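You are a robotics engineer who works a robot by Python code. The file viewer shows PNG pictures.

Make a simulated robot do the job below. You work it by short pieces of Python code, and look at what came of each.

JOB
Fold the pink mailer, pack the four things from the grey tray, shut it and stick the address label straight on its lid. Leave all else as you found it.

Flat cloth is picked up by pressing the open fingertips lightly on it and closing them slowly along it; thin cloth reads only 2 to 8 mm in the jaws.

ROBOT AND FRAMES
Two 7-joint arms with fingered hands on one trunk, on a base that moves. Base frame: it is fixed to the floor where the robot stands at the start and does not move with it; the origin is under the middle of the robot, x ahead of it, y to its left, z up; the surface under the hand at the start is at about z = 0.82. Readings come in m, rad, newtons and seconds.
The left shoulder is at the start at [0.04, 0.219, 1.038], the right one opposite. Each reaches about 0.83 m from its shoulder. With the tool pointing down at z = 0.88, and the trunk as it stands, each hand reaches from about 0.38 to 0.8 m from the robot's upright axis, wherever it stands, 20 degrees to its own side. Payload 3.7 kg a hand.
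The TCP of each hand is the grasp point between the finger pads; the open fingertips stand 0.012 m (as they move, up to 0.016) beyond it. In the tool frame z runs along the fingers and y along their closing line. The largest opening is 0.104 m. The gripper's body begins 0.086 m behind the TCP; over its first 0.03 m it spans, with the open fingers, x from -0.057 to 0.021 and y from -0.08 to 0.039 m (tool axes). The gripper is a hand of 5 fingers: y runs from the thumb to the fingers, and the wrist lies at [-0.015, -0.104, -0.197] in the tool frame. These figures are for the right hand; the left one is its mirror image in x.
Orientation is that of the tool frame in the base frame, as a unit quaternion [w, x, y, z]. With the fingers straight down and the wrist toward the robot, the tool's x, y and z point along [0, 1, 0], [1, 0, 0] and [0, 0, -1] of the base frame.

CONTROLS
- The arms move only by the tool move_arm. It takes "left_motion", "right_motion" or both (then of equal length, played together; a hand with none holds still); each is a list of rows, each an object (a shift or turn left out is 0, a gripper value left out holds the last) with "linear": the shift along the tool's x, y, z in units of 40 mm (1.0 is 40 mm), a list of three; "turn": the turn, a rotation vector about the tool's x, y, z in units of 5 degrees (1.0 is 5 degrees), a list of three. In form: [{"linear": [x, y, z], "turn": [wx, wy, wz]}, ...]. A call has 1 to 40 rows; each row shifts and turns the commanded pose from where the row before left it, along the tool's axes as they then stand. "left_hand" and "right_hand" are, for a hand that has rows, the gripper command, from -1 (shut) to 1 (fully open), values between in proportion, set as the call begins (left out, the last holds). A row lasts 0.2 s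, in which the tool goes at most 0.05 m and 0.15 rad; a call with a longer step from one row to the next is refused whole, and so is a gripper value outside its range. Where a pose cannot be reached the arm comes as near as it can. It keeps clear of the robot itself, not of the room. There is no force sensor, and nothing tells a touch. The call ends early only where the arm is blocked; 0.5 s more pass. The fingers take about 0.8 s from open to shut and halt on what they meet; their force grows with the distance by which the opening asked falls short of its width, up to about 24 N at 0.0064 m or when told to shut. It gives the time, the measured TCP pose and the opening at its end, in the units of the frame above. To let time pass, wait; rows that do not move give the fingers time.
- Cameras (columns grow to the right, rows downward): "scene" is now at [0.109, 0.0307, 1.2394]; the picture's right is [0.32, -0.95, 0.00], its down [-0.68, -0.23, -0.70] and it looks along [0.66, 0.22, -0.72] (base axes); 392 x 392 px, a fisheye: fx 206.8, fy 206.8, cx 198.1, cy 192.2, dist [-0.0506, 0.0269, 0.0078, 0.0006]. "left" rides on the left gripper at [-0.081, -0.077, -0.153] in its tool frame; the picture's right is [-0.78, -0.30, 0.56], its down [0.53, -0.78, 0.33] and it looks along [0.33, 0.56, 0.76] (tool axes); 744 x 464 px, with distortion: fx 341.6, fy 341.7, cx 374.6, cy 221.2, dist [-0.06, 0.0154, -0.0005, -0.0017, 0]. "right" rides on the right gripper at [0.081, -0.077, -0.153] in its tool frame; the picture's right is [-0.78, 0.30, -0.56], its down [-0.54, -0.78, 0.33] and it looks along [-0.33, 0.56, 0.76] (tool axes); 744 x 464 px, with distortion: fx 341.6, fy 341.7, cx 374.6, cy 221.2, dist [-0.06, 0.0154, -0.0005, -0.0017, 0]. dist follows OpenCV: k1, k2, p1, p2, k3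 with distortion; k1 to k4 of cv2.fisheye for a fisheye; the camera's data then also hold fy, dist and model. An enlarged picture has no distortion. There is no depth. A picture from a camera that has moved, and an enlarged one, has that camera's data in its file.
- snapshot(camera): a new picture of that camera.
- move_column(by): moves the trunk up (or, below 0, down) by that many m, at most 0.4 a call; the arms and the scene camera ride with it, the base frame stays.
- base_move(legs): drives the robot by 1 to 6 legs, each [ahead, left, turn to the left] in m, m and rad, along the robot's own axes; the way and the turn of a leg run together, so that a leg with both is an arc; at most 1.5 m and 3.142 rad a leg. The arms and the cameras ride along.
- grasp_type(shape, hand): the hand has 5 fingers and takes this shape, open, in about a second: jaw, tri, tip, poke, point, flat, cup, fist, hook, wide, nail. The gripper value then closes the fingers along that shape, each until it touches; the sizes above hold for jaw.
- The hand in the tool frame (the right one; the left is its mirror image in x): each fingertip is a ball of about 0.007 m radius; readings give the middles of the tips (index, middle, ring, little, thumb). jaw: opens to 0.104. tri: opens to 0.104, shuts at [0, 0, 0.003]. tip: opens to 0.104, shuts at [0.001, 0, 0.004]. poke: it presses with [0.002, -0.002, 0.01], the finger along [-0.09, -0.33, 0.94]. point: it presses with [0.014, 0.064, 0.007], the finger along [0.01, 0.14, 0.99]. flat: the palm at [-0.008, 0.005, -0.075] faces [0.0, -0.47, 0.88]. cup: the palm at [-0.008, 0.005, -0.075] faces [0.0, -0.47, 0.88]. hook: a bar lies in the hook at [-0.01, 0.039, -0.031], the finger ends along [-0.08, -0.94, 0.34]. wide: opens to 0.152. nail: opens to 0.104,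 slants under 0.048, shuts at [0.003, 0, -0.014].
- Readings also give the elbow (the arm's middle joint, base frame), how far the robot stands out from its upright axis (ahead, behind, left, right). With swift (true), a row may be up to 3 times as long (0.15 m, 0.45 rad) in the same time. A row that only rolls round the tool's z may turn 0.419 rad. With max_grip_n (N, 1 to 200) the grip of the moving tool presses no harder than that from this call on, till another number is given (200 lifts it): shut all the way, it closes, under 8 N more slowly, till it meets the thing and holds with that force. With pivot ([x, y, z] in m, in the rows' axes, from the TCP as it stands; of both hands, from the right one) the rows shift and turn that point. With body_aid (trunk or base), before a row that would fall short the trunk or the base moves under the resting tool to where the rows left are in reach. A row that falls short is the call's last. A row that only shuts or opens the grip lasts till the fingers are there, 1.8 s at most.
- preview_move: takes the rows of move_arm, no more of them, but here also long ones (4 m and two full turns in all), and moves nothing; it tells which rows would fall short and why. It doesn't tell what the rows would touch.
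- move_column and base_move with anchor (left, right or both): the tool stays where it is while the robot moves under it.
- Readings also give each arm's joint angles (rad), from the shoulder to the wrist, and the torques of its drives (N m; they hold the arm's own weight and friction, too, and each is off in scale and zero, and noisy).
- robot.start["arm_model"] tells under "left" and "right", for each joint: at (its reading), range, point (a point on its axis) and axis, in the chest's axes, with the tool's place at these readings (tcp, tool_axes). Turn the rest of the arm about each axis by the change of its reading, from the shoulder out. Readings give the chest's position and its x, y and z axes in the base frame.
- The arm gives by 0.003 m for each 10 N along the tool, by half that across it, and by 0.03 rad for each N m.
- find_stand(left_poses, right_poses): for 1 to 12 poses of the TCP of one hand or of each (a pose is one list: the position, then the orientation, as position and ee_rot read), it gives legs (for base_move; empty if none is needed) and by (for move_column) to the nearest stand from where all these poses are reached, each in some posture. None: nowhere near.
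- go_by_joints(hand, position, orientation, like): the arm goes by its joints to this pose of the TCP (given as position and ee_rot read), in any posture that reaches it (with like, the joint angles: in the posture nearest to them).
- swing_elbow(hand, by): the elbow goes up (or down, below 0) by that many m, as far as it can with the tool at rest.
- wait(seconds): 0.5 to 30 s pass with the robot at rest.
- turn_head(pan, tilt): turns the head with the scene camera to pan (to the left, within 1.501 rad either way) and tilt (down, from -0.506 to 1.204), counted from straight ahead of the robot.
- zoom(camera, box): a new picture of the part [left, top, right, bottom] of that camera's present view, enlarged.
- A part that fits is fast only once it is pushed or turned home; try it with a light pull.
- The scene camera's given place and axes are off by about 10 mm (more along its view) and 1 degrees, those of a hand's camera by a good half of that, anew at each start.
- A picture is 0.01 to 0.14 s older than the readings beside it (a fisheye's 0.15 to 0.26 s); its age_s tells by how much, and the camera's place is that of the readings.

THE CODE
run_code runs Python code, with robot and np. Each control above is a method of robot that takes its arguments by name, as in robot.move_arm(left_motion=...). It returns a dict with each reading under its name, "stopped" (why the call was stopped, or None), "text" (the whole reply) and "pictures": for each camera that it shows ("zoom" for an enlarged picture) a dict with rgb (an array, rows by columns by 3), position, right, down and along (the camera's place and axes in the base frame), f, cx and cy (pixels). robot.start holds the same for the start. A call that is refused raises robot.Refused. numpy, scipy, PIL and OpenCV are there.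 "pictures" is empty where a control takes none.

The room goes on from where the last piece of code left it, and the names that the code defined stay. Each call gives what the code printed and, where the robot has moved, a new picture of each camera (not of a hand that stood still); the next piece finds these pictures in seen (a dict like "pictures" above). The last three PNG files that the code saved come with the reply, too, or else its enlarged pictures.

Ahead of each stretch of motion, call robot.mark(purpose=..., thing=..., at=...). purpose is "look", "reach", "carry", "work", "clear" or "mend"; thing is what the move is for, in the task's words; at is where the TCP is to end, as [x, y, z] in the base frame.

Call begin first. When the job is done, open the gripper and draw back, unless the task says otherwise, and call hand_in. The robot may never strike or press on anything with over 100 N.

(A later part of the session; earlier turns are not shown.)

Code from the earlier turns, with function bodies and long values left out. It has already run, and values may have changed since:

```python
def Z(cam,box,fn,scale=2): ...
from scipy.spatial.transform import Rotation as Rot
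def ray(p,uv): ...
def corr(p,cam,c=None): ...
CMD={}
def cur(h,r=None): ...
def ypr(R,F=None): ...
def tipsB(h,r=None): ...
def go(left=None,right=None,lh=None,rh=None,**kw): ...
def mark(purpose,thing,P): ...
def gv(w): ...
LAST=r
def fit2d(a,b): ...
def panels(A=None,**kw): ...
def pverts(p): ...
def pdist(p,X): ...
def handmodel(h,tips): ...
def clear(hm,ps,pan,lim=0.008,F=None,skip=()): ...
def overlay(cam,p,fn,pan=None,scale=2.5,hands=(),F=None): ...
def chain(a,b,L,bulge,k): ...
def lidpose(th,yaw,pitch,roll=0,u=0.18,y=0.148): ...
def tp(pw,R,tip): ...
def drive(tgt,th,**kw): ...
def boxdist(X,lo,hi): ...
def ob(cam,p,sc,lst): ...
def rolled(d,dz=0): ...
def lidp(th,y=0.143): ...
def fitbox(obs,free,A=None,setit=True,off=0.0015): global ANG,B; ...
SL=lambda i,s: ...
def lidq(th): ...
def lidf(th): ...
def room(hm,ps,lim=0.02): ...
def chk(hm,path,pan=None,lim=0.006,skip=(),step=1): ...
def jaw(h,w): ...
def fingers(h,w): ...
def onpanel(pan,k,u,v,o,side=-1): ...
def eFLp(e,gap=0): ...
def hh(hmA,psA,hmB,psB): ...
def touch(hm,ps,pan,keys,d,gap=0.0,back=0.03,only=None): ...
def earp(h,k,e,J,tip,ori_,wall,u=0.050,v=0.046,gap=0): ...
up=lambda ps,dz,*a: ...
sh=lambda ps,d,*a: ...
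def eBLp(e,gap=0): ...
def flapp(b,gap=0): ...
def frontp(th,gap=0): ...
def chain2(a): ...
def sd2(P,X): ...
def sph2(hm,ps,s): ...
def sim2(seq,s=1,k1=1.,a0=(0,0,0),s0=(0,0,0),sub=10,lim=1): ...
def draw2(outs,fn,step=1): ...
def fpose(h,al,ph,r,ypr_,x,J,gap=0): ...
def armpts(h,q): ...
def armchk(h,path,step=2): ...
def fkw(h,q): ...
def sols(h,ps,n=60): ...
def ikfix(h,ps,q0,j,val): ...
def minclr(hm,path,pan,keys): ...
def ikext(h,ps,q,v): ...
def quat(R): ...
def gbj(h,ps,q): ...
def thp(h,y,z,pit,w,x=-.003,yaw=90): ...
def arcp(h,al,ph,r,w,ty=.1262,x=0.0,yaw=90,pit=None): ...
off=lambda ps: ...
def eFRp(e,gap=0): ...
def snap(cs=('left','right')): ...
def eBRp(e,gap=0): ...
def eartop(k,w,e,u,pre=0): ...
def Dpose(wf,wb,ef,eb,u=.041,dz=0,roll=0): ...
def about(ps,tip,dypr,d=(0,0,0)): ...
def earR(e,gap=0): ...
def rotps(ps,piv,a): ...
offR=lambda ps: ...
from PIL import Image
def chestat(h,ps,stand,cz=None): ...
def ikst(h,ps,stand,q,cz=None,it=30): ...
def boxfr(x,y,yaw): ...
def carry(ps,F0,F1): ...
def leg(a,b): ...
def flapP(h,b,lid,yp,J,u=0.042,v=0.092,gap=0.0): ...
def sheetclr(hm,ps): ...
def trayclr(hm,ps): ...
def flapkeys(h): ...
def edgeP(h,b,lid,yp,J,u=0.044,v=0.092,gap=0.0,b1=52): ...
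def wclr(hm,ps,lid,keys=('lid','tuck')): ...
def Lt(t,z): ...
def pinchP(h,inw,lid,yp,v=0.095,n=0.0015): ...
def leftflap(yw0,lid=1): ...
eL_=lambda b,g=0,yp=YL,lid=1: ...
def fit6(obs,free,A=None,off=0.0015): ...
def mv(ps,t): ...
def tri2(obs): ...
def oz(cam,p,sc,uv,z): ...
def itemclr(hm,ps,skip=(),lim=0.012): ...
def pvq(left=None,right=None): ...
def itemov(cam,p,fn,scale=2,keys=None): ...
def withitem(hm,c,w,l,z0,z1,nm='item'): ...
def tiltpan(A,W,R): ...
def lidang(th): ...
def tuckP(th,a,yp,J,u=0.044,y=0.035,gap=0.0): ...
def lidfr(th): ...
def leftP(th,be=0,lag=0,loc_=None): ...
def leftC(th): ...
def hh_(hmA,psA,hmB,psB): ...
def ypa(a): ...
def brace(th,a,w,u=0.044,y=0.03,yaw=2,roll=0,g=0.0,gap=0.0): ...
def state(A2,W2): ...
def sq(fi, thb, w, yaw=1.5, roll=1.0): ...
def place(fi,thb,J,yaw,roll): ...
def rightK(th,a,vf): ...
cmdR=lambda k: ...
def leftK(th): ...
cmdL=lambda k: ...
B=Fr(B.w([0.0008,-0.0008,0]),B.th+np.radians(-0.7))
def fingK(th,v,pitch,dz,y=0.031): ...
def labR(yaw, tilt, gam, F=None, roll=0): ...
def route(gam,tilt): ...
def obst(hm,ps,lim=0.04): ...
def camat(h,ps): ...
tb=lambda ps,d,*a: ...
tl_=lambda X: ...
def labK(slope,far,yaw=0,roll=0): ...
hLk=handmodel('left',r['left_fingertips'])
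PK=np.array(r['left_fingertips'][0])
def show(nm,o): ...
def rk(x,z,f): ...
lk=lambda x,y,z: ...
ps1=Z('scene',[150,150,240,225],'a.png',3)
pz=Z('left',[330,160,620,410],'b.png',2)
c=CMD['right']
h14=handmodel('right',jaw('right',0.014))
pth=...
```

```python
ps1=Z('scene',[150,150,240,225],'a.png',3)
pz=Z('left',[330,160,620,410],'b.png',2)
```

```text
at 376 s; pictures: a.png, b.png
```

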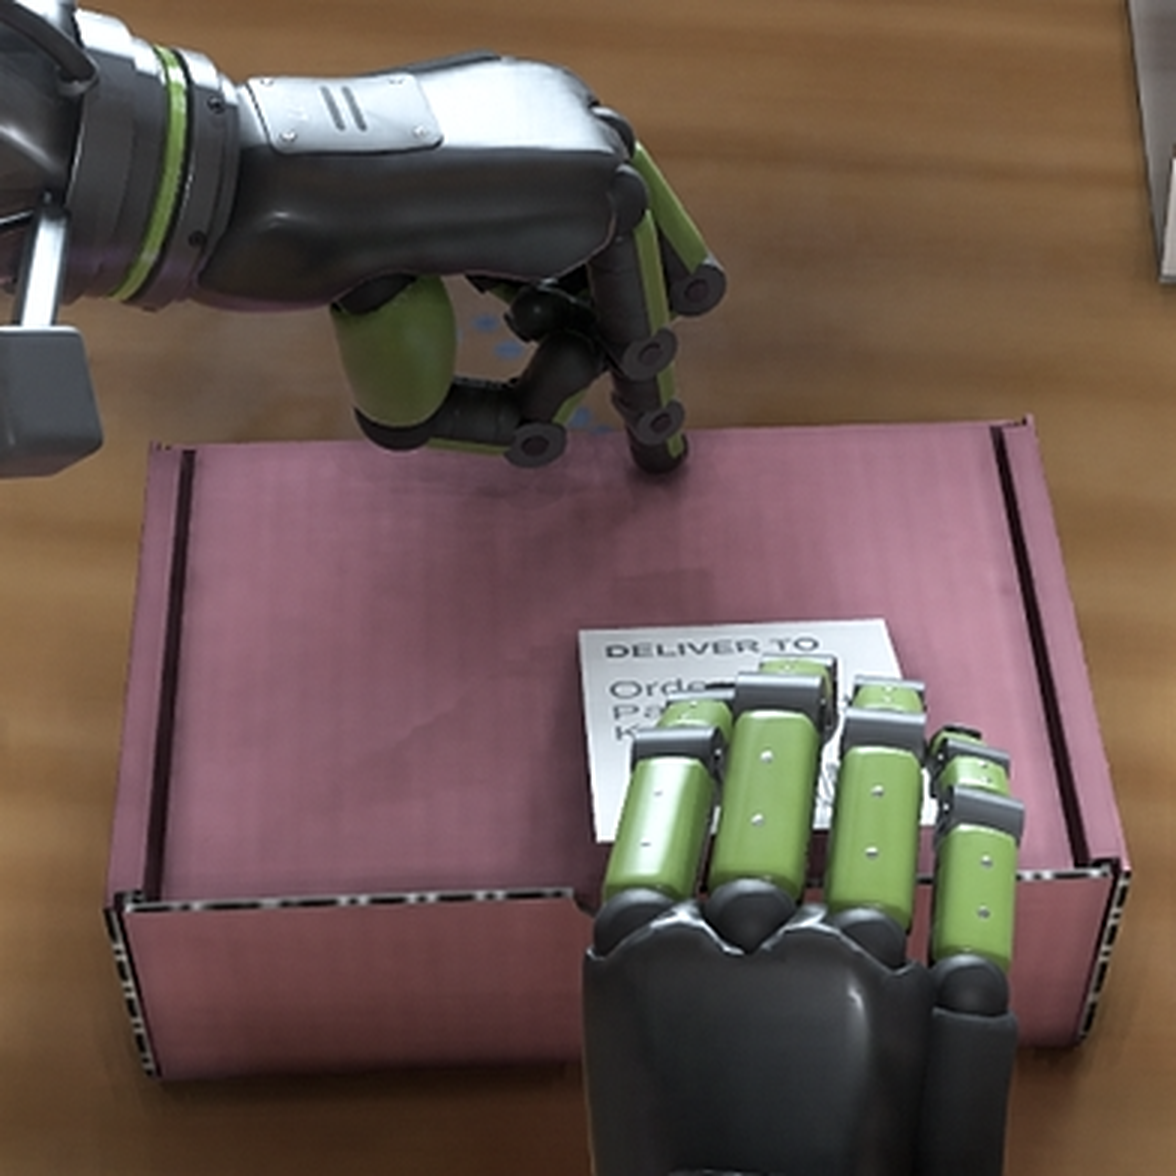

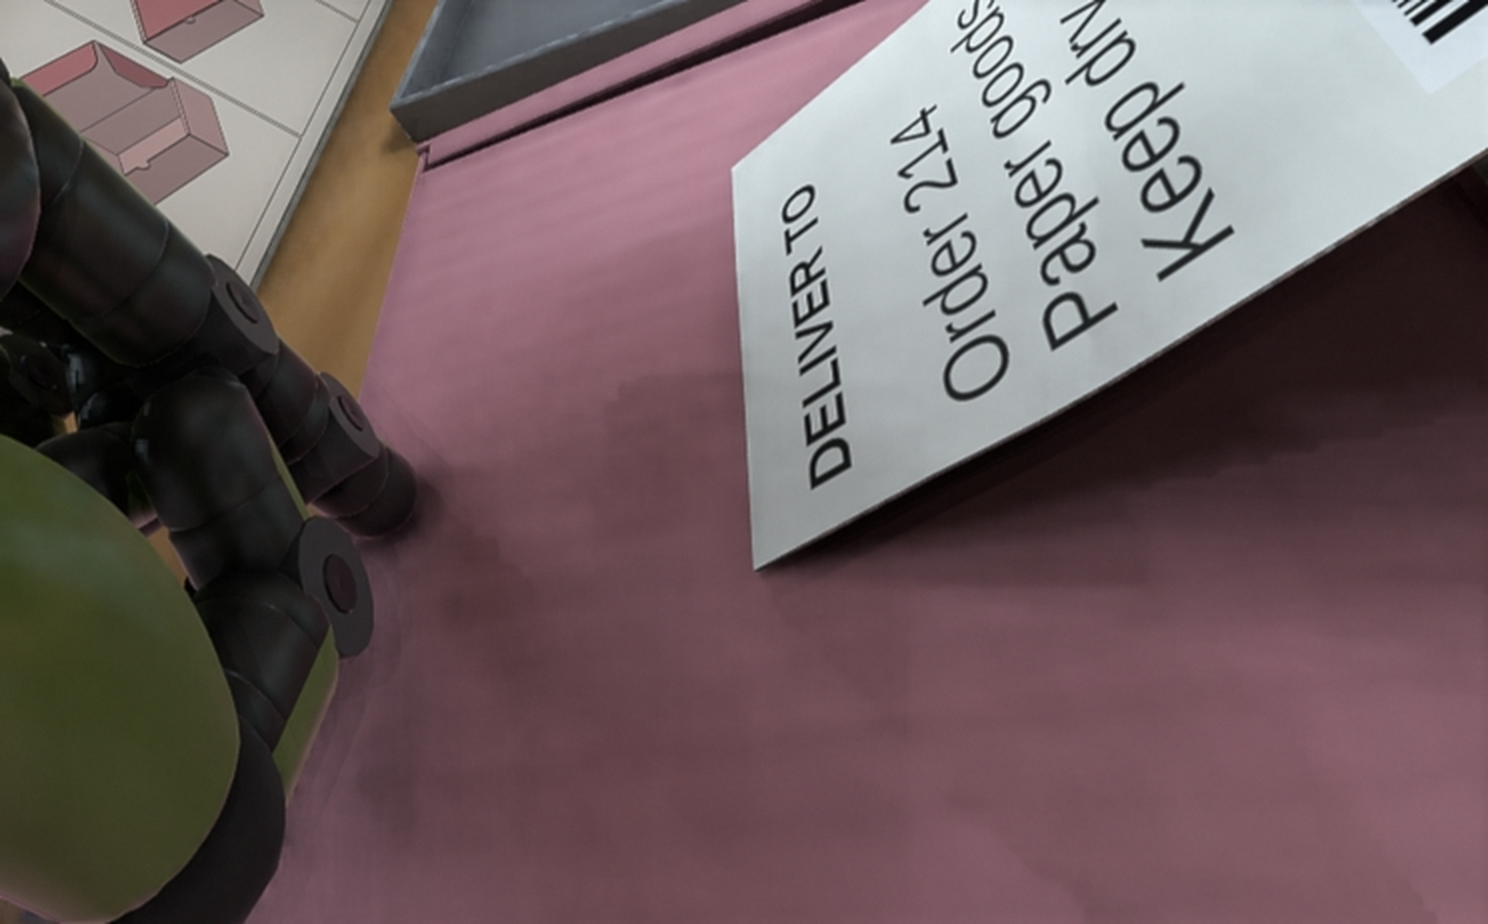

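```python
S=snap(('scene','left','right'))
pr=Z('right',[200,220,440,400],'a.png',2)
pz2=Z('left',[440,20,744,320],'b.png',2)
Image.fromarray(S['left']['rgb']).resize((1488,928),Image.LANCZOS).save('c.png')
print(np.array(LAST['right_fingertips']),tipsB('right').round(4),tipsB('left')[0],LAST['left_joint torques'],B.l(cur('left')[0])-B.l(CMD['left'][0]))
```

```text
[[ 0.007   0.012   0.0046]
 [-0.0107  0.0137  0.0045]
 [-0.0278  0.0141  0.    ]
 [-0.0412  0.0165 -0.0121]
 [-0.0002 -0.0151  0.0024]] [[-0.0974 -0.0198  0.9564]
 [-0.1007 -0.0368  0.9605]
 [-0.1083 -0.0523  0.9641]
 [-0.122  -0.0623  0.9707]
 [-0.107  -0.0287  0.9315]] [ 0.0419 -0.0165  0.9011] [14.44, 2.21, 4.69, 2.16, 0.07, -0.45, -0.24] [-0.0018  0.0014  0.0039]
at 376 s; pictures: a.png, b.png, c.png
```

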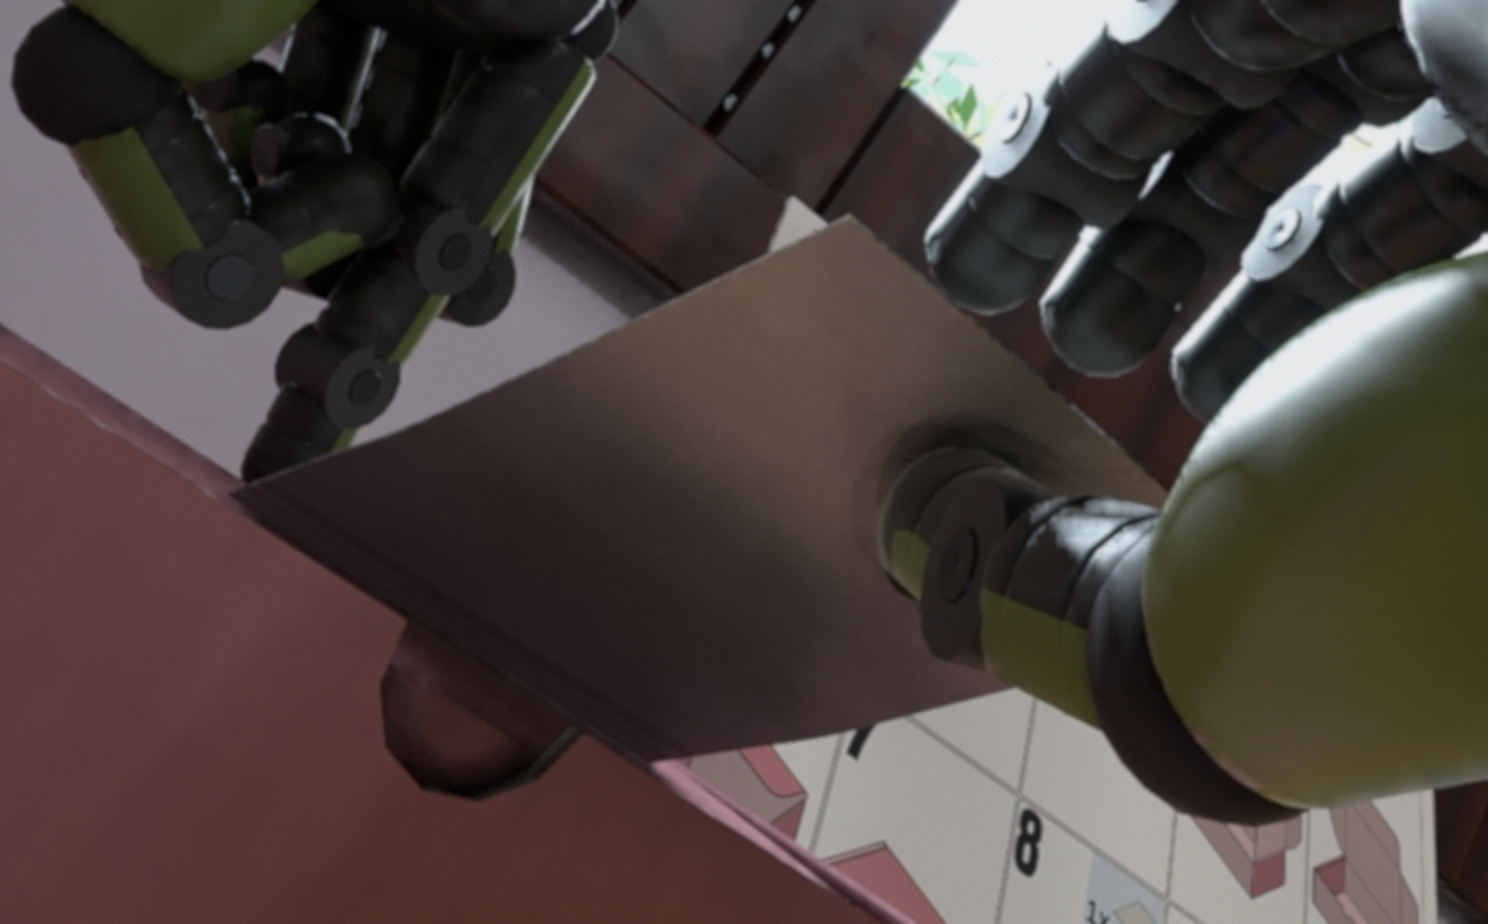

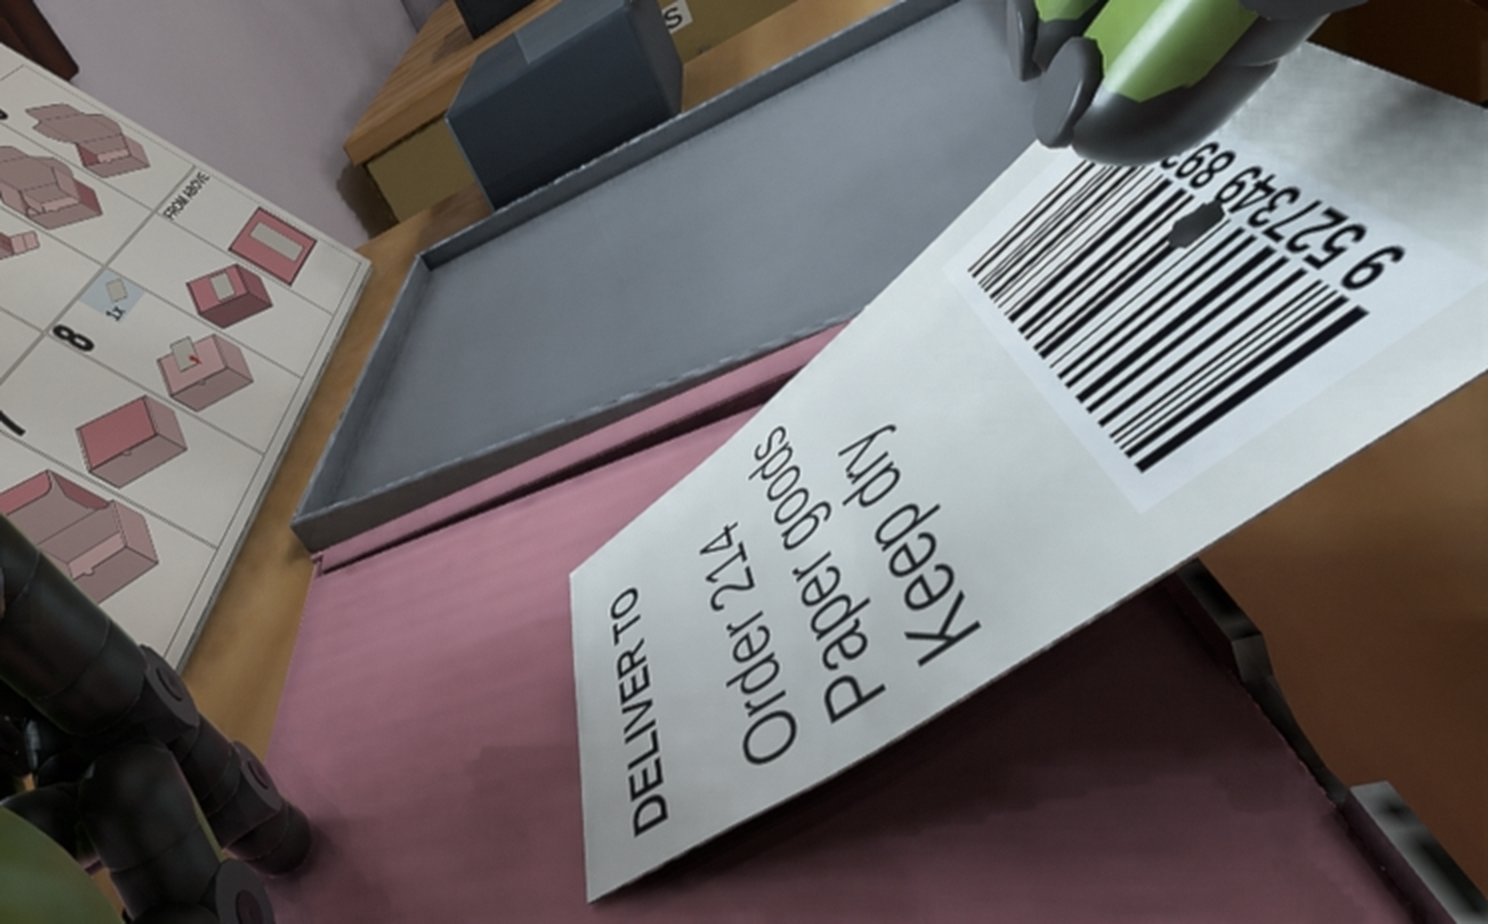

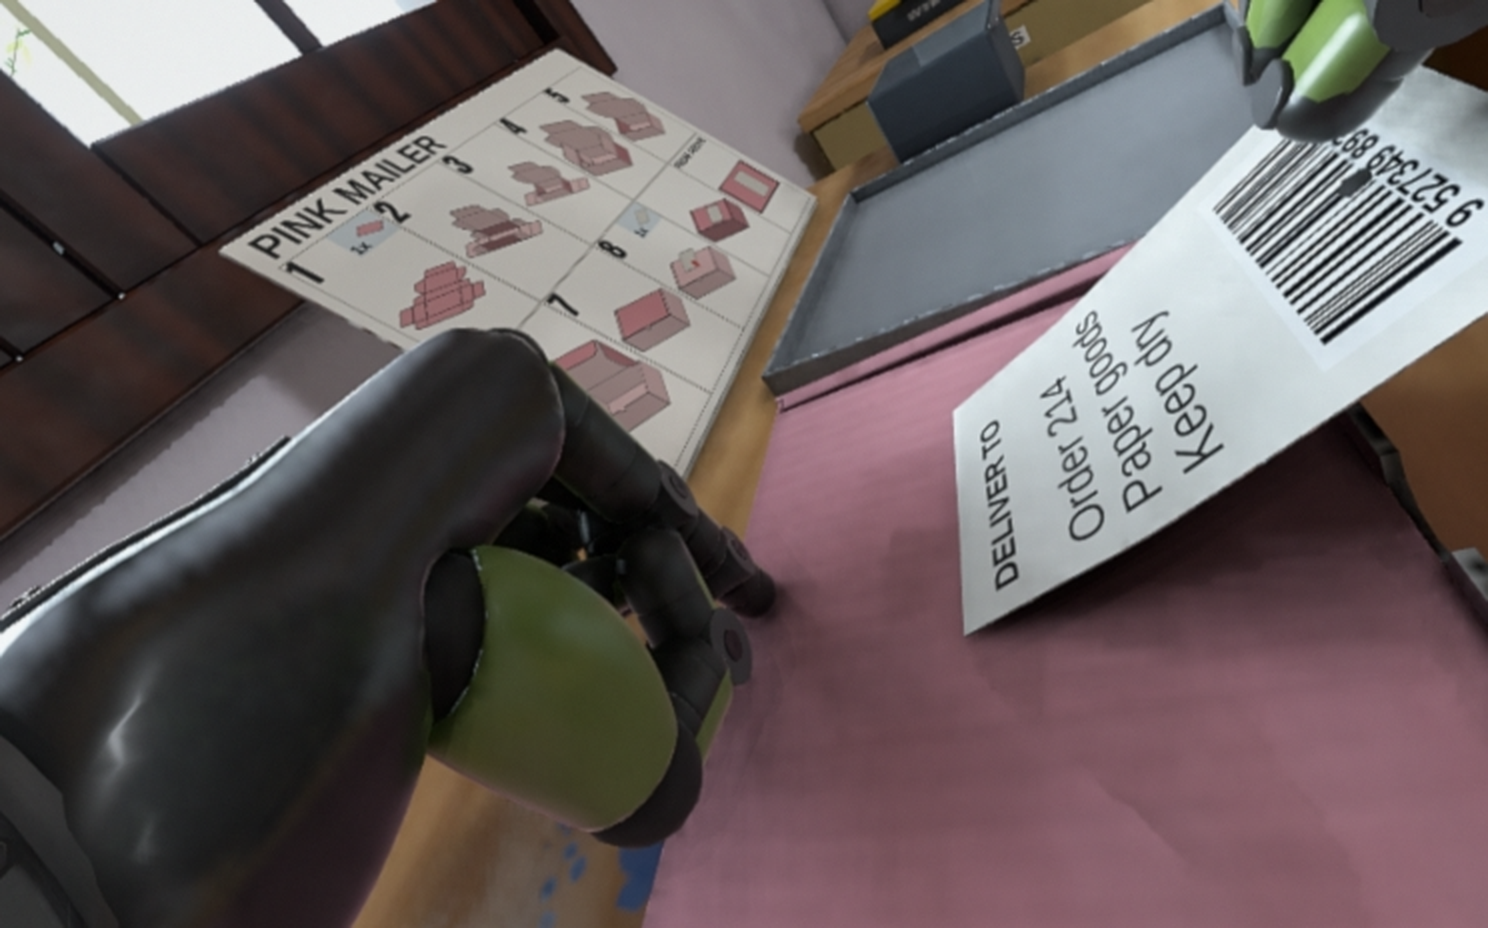

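```python
obs=ob('scene',ps1,3,[((104,908),'oL',(.0725,-.075,-.0015)),((1131,868),'oR',(.0725,-.075,-.0015)),((148,1077),'oL',(0,-.075,-.0015)),((1088,1041),'oR',(0,-.075,-.0015)),((150,441),'oL',(.0725,.075,-.0015)),((1031,415),'oR',(.0725,.075,-.0015))])
Bold=B;fitbox(obs,['x','y','th'])
Pc,Rc=cur('right')
aFL=show('FL',[('right',pr,2,(229,494)),('scene',ps1,3,(579,631)),('left',pz,2,(754,570))])
aFR=show('FR',[('scene',ps1,3,(885,619)),('left',pz,2,(733,169))])
aNL=show('NL',[('right',pr,2,(849,214)),('scene',ps1,3,(597,842))])
pc=corr(pz2,'left');d=ray(pc,np.array((1197,225))/2-.5);T=B.w(tipsB('right')[4]);w=T-pc['position'];X=pc['position']+d*(w@d);print('patch ray offset from thumb centre',B.R.T@(X-T))
n=np.cross(aNL-aFL,aFR-aFL);n/=np.linalg.norm(n);n*=np.sign(n[2]);print('normal',B.R.T@n,'thumb below plane',(aNL-T)@n,'len',np.linalg.norm(aNL-aFL))
u=(aFL-aNL)/np.linalg.norm(aFL-aNL);print('thumb along/ across',(T-aNL)@u,(T-aNL)@np.cross(n,u))
print(tipsB('right').round(4),tipsB('left')[0])
```

```text
{'x': -17.2, 'y': -0.5, 'th': -1.2} res [1.1 1.1 1.4 1.1 1.  1.5]
FL [0.0026 0.0067 0.8956] tool [ 0.0571 -0.0261  0.09  ] 0.0012
FR [ 0.0033 -0.0693  0.8945] tool [-0.0166 -0.0342  0.1064] 0.0008
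NL [-0.1004  0.0065  0.9466] tool [ 0.0314  0.0005 -0.0188] 0.0000
patch ray offset from thumb centre [ 0.0035 -0.003   0.003 ]
normal [ 0.444  -0.0084  0.896 ] thumb below plane 0.008236857429648707 len 0.11489171016652899
thumb along/ across 0.016639310326152346 -0.036750067794066456
[[-0.0798 -0.021   0.9564]
 [-0.0827 -0.0381  0.9605]
 [-0.09   -0.0538  0.9641]
 [-0.1035 -0.0641  0.9707]
 [-0.0892 -0.0302  0.9315]] [ 0.0594 -0.0148  0.9011]
at 376 s; pictures: none, as the robot has not moved
```

```python
c=CMD['right'];pth=[sh(c,(0.003,0,0.005)),sh(c,(0.008,0,0.014)),sh(c,(0.011,0,0.02))]
mark('mend','address label',pth[-1][0])
r=go(right=pth)
```

```text
t 377.1 stopped None
  right [-0.0766 -0.0276  0.9664] [ 23.4  75.9 -34.4] w 0.0152 jaw err mm [1.3 1.1 0.6] rot [0.2 0.1 0.3] 
    q [0.67, 0.342, -1.649, 1.831, -1.354, -1.686, 1.487] tq [9.06, -1.99, 4.99, 5.19, -0.89, 0.08, 0.08]
at 377 s; pictures: scene, right
```

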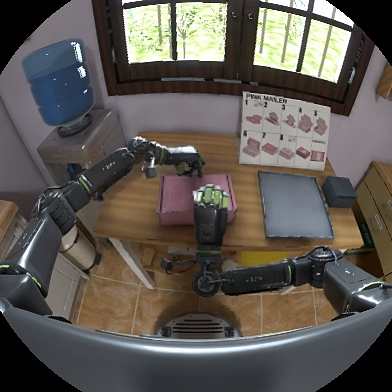

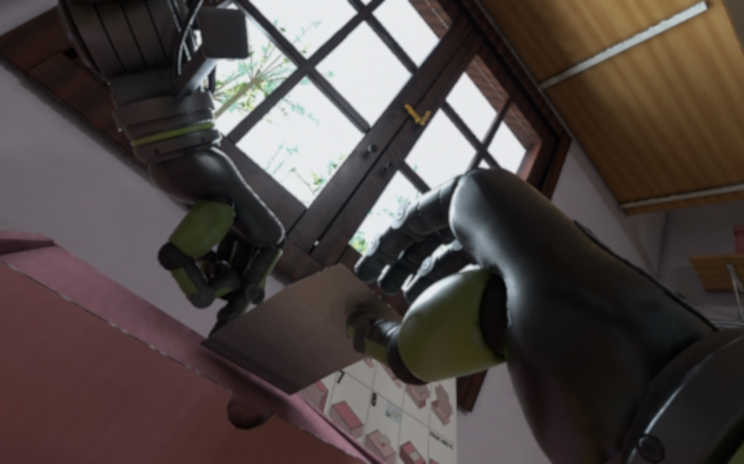

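```python
pr=Z('right',[200,220,440,400],'a.png',2)
pz2=Z('left',[440,20,744,320],'b.png',2)
ps1=Z('scene',[150,150,240,225],'c.png',3)
```

```text
at 377 s; pictures: a.png, b.png, c.png
```

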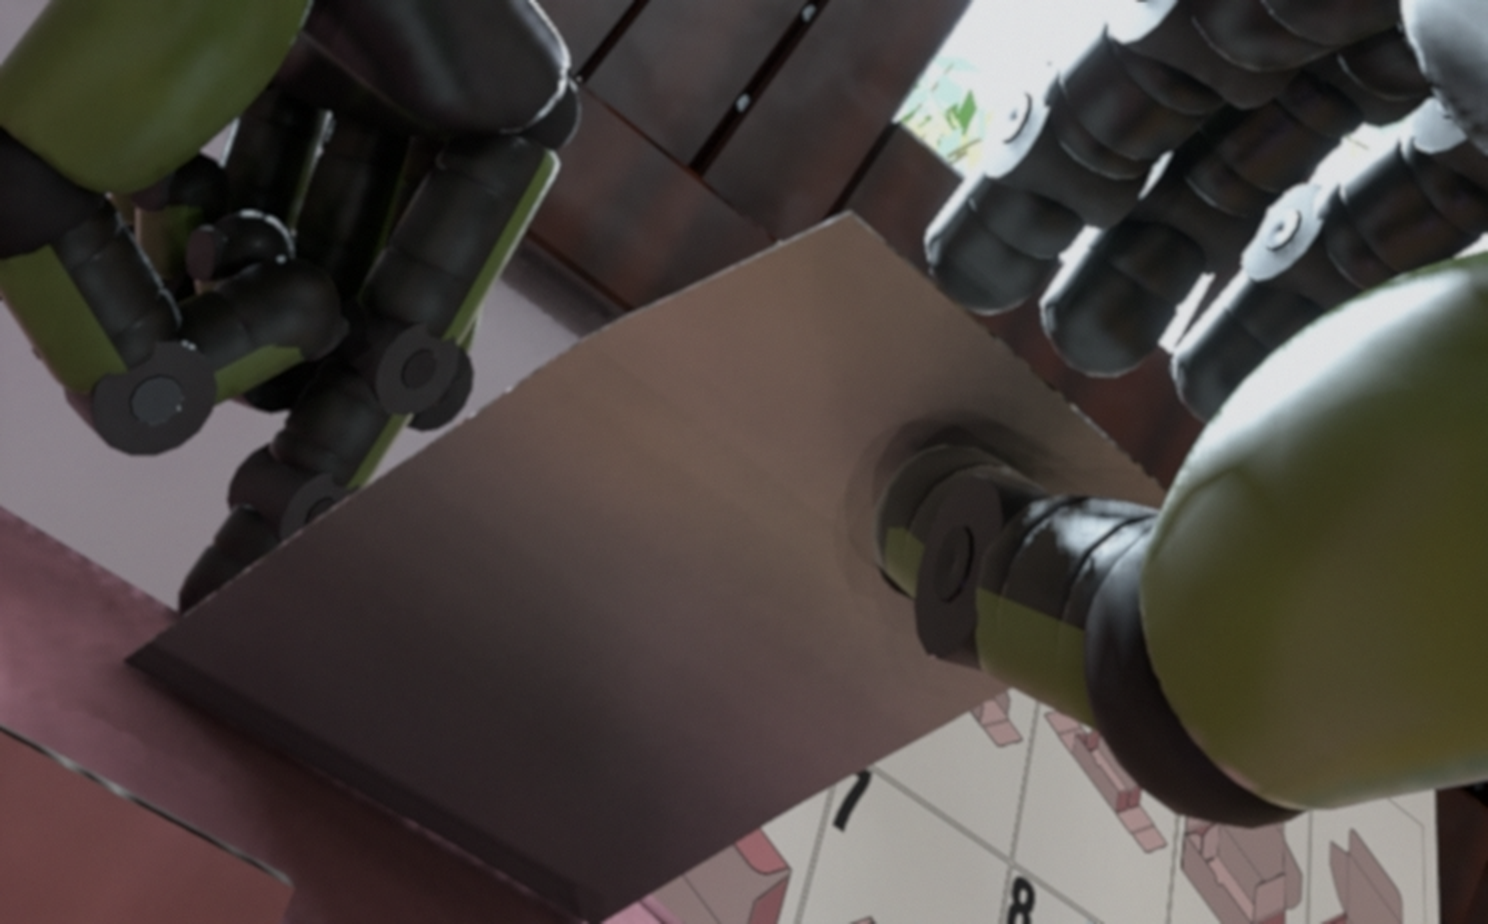

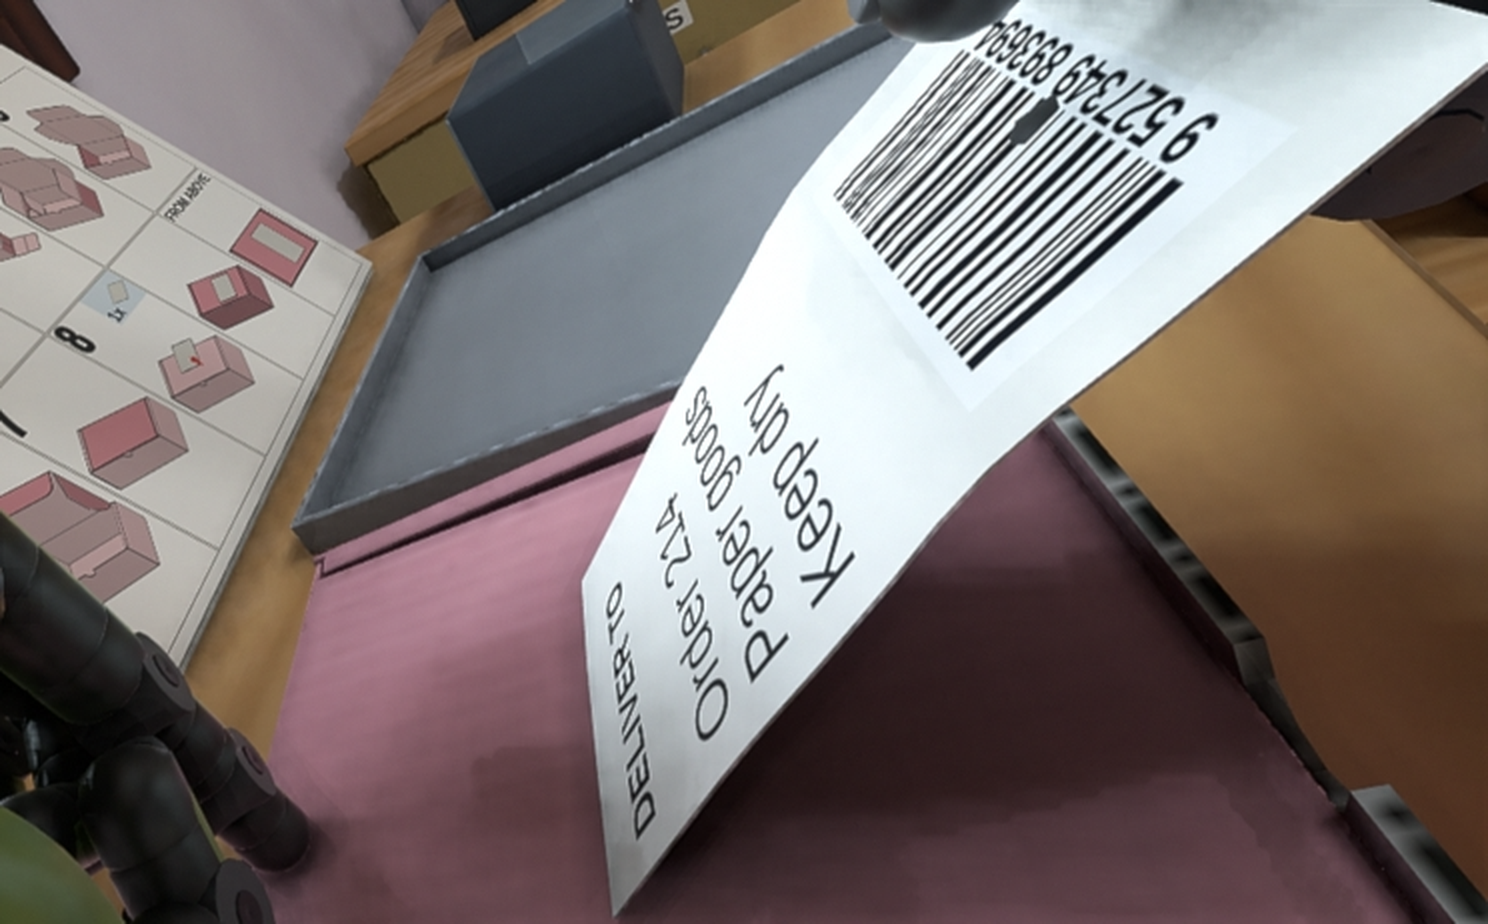

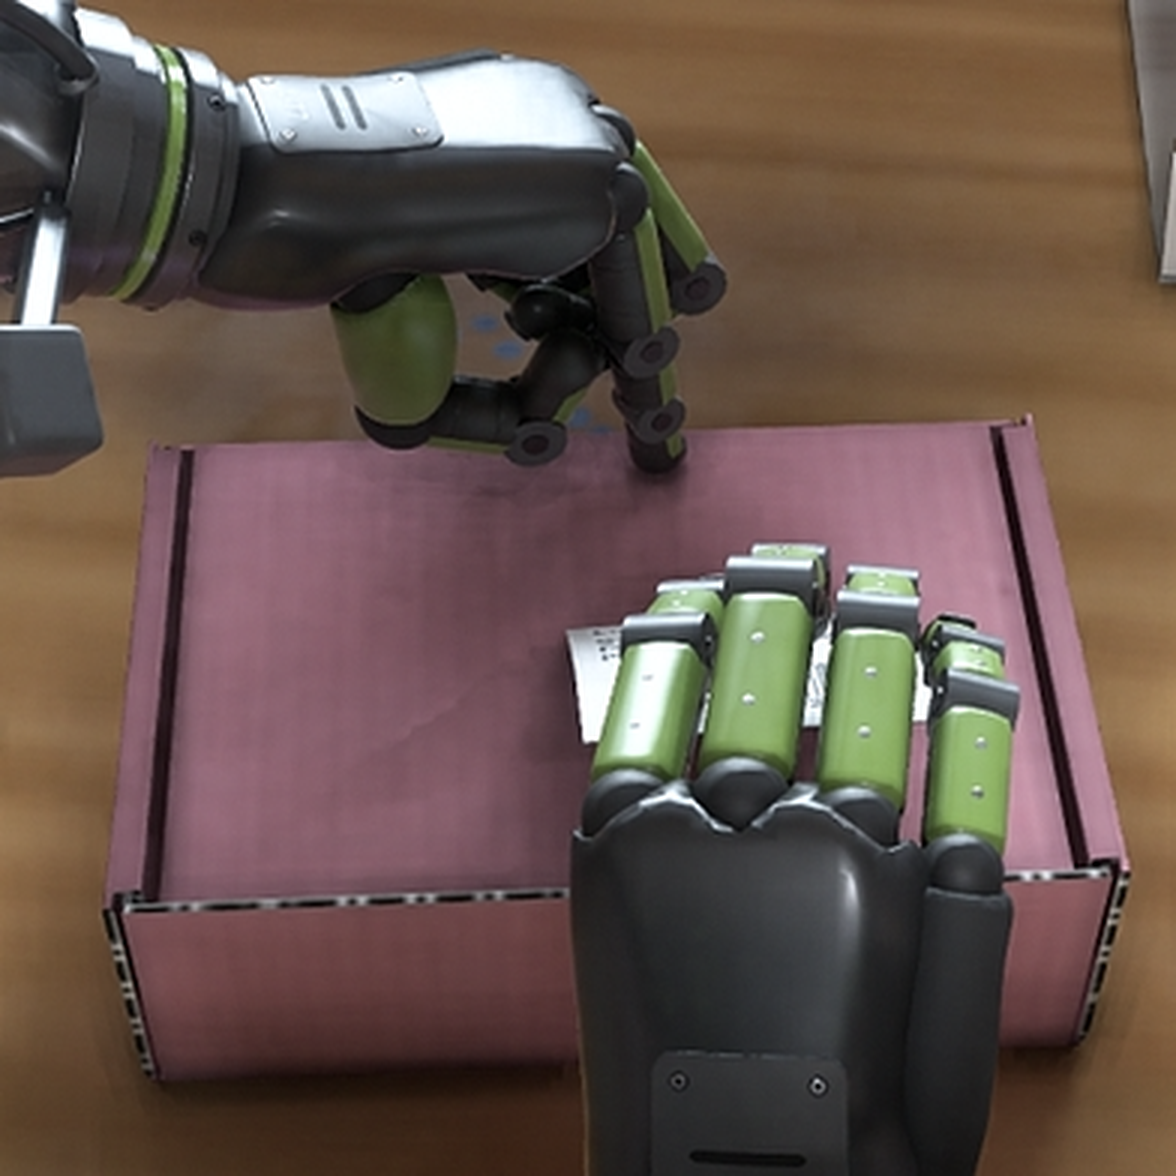

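```python
Pc,Rc=cur('right')
NLt=np.array([0.0314,0.0005,-0.0188]);bT=np.array([0.0737,0.0081,-0.0164]);bT/=np.linalg.norm(bT)
bFL=show('FL',[('right',pr,2,(126,660)),('scene',ps1,3,(565,631)),('left',pz2,2,(616,915))])
bFR=show('FR',[('right',pr,2,(597,922)),('left',pz2,2,(583,581))])
bKL=show('KL',[('right',pr,2,(570,347)),('left',pz2,2,(985,470))])
bNL=show('NL',[('right',pr,2,(850,211)),('scene',ps1,3,(584,741))])
d_=B.l(bFL)-B.l(bFR);print('len %.4f yaw %.1f roll %.1f'%(np.linalg.norm(d_),np.degrees(np.arctan2(-d_[0],d_[1])),np.degrees(np.arctan2(d_[2],d_[1]))))
aT=Rc.T@(bKL-bNL);print(np.linalg.norm(aT));aT-=bT*(aT@bT);aT/=np.linalg.norm(aT);print('near slope',np.degrees(np.arcsin(-(Rc@aT)[2])),B.R.T@Rc@aT,B.R.T@Rc@bT)
KT=NLt+0.038*aT-0.0378*bT
def relK(al,dp,slack=0):
    R=B.R@Rot.from_euler('y',dp,degrees=True).as_matrix()@B.R.T@Rc;a=np.radians(al)
    return B.w([0.019-0.038*np.cos(a)+slack,-0.021,0.895+0.038*np.sin(a)])-R@KT,R
h15=handmodel('right',LAST['right_fingertips']);h45=handmodel('right',jaw('right',0.045))
for al,dp in [(40,0),(55,0),(40,8),(50,8),(45,12),(55,12)]:
    k=relK(al,dp);print(al,dp,B.l(k[0]).round(4),obst(h15,k,0.03),'| open',obst(h45,k,0.03),B.l(k[0]+k[1]@jaw('right',0.045)[4]).round(3))
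```

```text
FL [0.0002 0.0098 0.8957] tool [ 0.0597 -0.0478  0.0802] 0.0020
FR [-0.     -0.0658  0.8954] tool [-0.014  -0.0555  0.0954] 0.0010
KL [-0.0553  0.0094  0.9459] tool [ 0.0426 -0.0116  0.0171] 0.0002
NL [-0.0894  0.0086  0.9662] tool [ 0.033   0.0005 -0.0195] 0.0001
len 0.0756 yaw -0.1 roll 0.3
0.039717396928334876
near slope 30.818735655332723 [ 0.8586  0.017  -0.5123] [-0.0118  0.9998  0.0133]
40 0 [-0.0308 -0.0183  0.9395]  thumbM/box:9 | open  thumbM/box:-3 [-0.034 -0.022  0.909]
55 0 [-0.0235 -0.0183  0.9462]  thumbP/box:14 | open  thumbM/box:3 [-0.027 -0.022  0.916]
40 8 [-0.0278 -0.0183  0.9421]  thumbM/box:14 | open  thumbM/box:3 [-0.035 -0.022  0.913]
50 8 [-0.0231 -0.0183  0.9468]  thumbM/box:19 | open  thumbM/box:8 [-0.031 -0.022  0.917]
45 12 [-0.024  -0.0183  0.9458]  thumbM/box:20 | open  thumbM/box:9 [-0.034 -0.022  0.917]
55 12 [-0.0189 -0.0183  0.95  ]  thumbM/box:24 | open  thumbM/box:13 [-0.029 -0.022  0.921]
at 377 s; pictures: none, as the robot has not moved
```

```python
eP=Pc-CMD['right'][0];eR=Rc@CMD['right'][1].T;K0=B.l(Pc+Rc@KT);print(K0,B.R.T@eP)
def KK(x,z,dp,y=-0.021):
    R=B.R@Rot.from_euler('y',dp,degrees=True).as_matrix()@B.R.T@Rc;return (B.w([x,y,z])-R@KT-eP,eR.T@R)
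x0,y0,z0=K0;xt=x0+0.057
Rr=[KK(x0+0.001,z0+0.006,0,y0),KK(x0+0.012,z0+0.012,0,y0+0.002),KK(x0+0.032,z0+0.013,0,y0+0.005),KK(x0+0.05,z0+0.011,0),KK(xt,z0+0.005,0),KK(xt,z0-0.002,0),KK(xt-0.005,z0-0.010,2),KK(-0.008,0.929,4),KK(-0.0085,0.924,6),KK(-0.007,0.9232,6),KK(-0.0062,0.9232,6),KK(-0.0062,0.9232,6)]
print(tipsB('left')[0],B.l(CMD['left'][0]+CMD['left'][1]@PK),ypr(CMD['left'][1]))
RL=CMD['left'][1];eL=cur('left')[0]-CMD['left'][0];eL[2]=0
PK=np.array(LAST['left_fingertips'][0])
lk=lambda x,y,z:(B.w([x,y,z])-RL@PK-eL,RL)
Ll=[lk(0.060,-0.015,0.906),lk(0.062,-0.015,0.922),lk(0.064,-0.016,0.934),lk(0.065,-0.017,0.938),lk(0.064,-0.018,0.938),lk(0.062,-0.019,0.937),lk(0.058,-0.02,0.934),lk(0.051,-0.021,0.929),lk(0.044,-0.021,0.921),lk(0.039,-0.021,0.911),lk(0.037,-0.021,0.903),lk(0.037,-0.021,0.899)]
for a_,b_ in zip(Ll,Rr): print(B.l(b_[0]).round(3),hh_(h15,b_,hLk,a_),obst(h15,b_,0.02))
print(pvq(left=Ll,right=Rr))
mark('mend','address label',Rr[-1][0])
r=go(left=Ll,right=Rr)
print(tipsB('left')[0],tipsB('right')[[0,4]])
```

```text
[-0.0559 -0.0303  0.9464] [0.0013 0.0011 0.0006]
[ 0.0591 -0.0153  0.9025] [ 0.0632 -0.0213  0.898 ] [-72.7658  26.      -6.    ]
[-0.077 -0.029  0.972] indexP/cam 105 
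[-0.066 -0.027  0.978] index/thumbP 101 
[-0.046 -0.024  0.979] index/thumbM 82 
[-0.028 -0.019  0.977] index/thumbM 63 
[-0.021 -0.019  0.971] index/thumbM 53 
[-0.021 -0.019  0.964] index/thumbM 49 
[-0.025 -0.019  0.957] index/thumbM 47 
[-0.029 -0.019  0.95 ] index/thumbM 43 
[-0.028 -0.019  0.945] index/thumbM 37  thumbM/box:17
[-0.027 -0.019  0.945] index/thumbM 35  thumbM/box:16
[-0.026 -0.019  0.945] index/thumb 35  thumbM/box:16
[-0.026 -0.019  0.945] index/thumb 36  thumbM/box:16
every row is in reach
t 380.2 stopped None
  left [ 0.0385 -0.0192  0.9033] [-72.9  26.2  -5.9] w 0.0002 poke err mm [-2.3  0.3  2.3] rot [-0.2 -0.1 -0.1] 
    q [1.073, 0.45, -1.23, 1.192, -1.089, 0.724, 2.135] tq [14.12, 1.56, 5.68, 2.35, 0.29, -0.45, -0.19]
  right [-0.0262 -0.0177  0.9457] [ 17.5  70.5 -28.4] w 0.0157 jaw err mm [-0.2  1.7  1. ] rot [-0.1 -0.2  0.3] 
    q [0.703, 0.297, -1.576, 1.702, -1.206, -1.574, 1.538] tq [11.02, -1.37, 5.4, 4.71, -0.99, 0.08, 0.2]
[ 0.0374 -0.0212  0.9011] [[-0.0169 -0.0106  0.9546]
 [-0.0287 -0.0206  0.9285]]
at 380 s; pictures: scene, right, left
```

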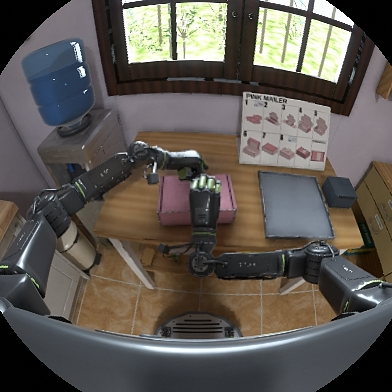

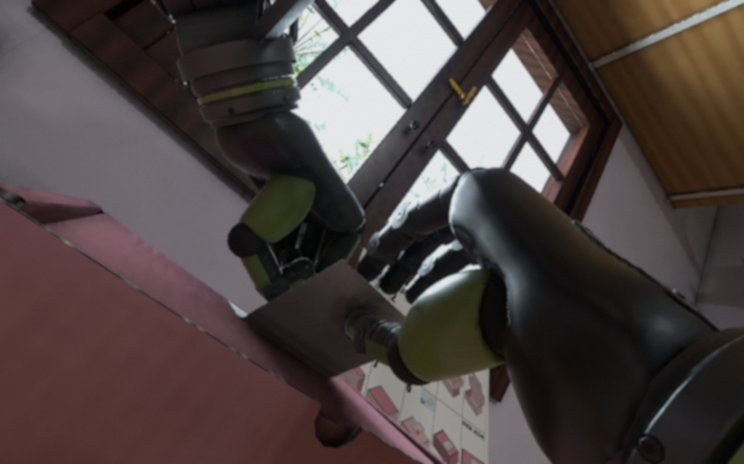

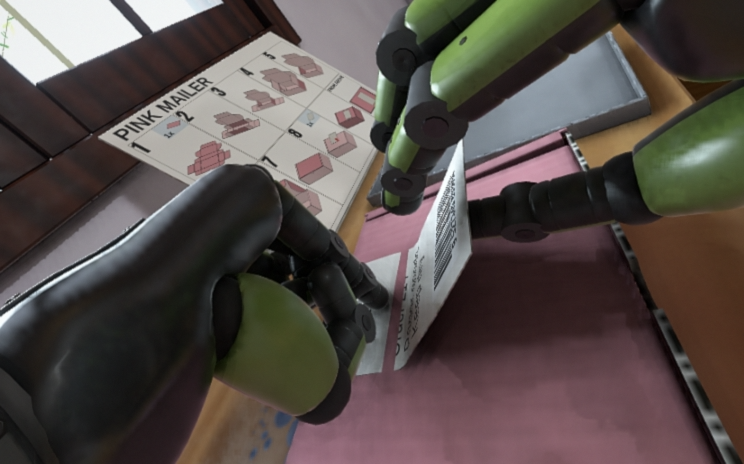

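```python
ps1=Z('scene',[150,150,240,225],'a.png',3)
pz=Z('left',[330,160,620,410],'b.png',2)
pr=Z('right',[200,220,440,400],'c.png',2)
```

```text
at 380 s; pictures: a.png, b.png, c.png
```

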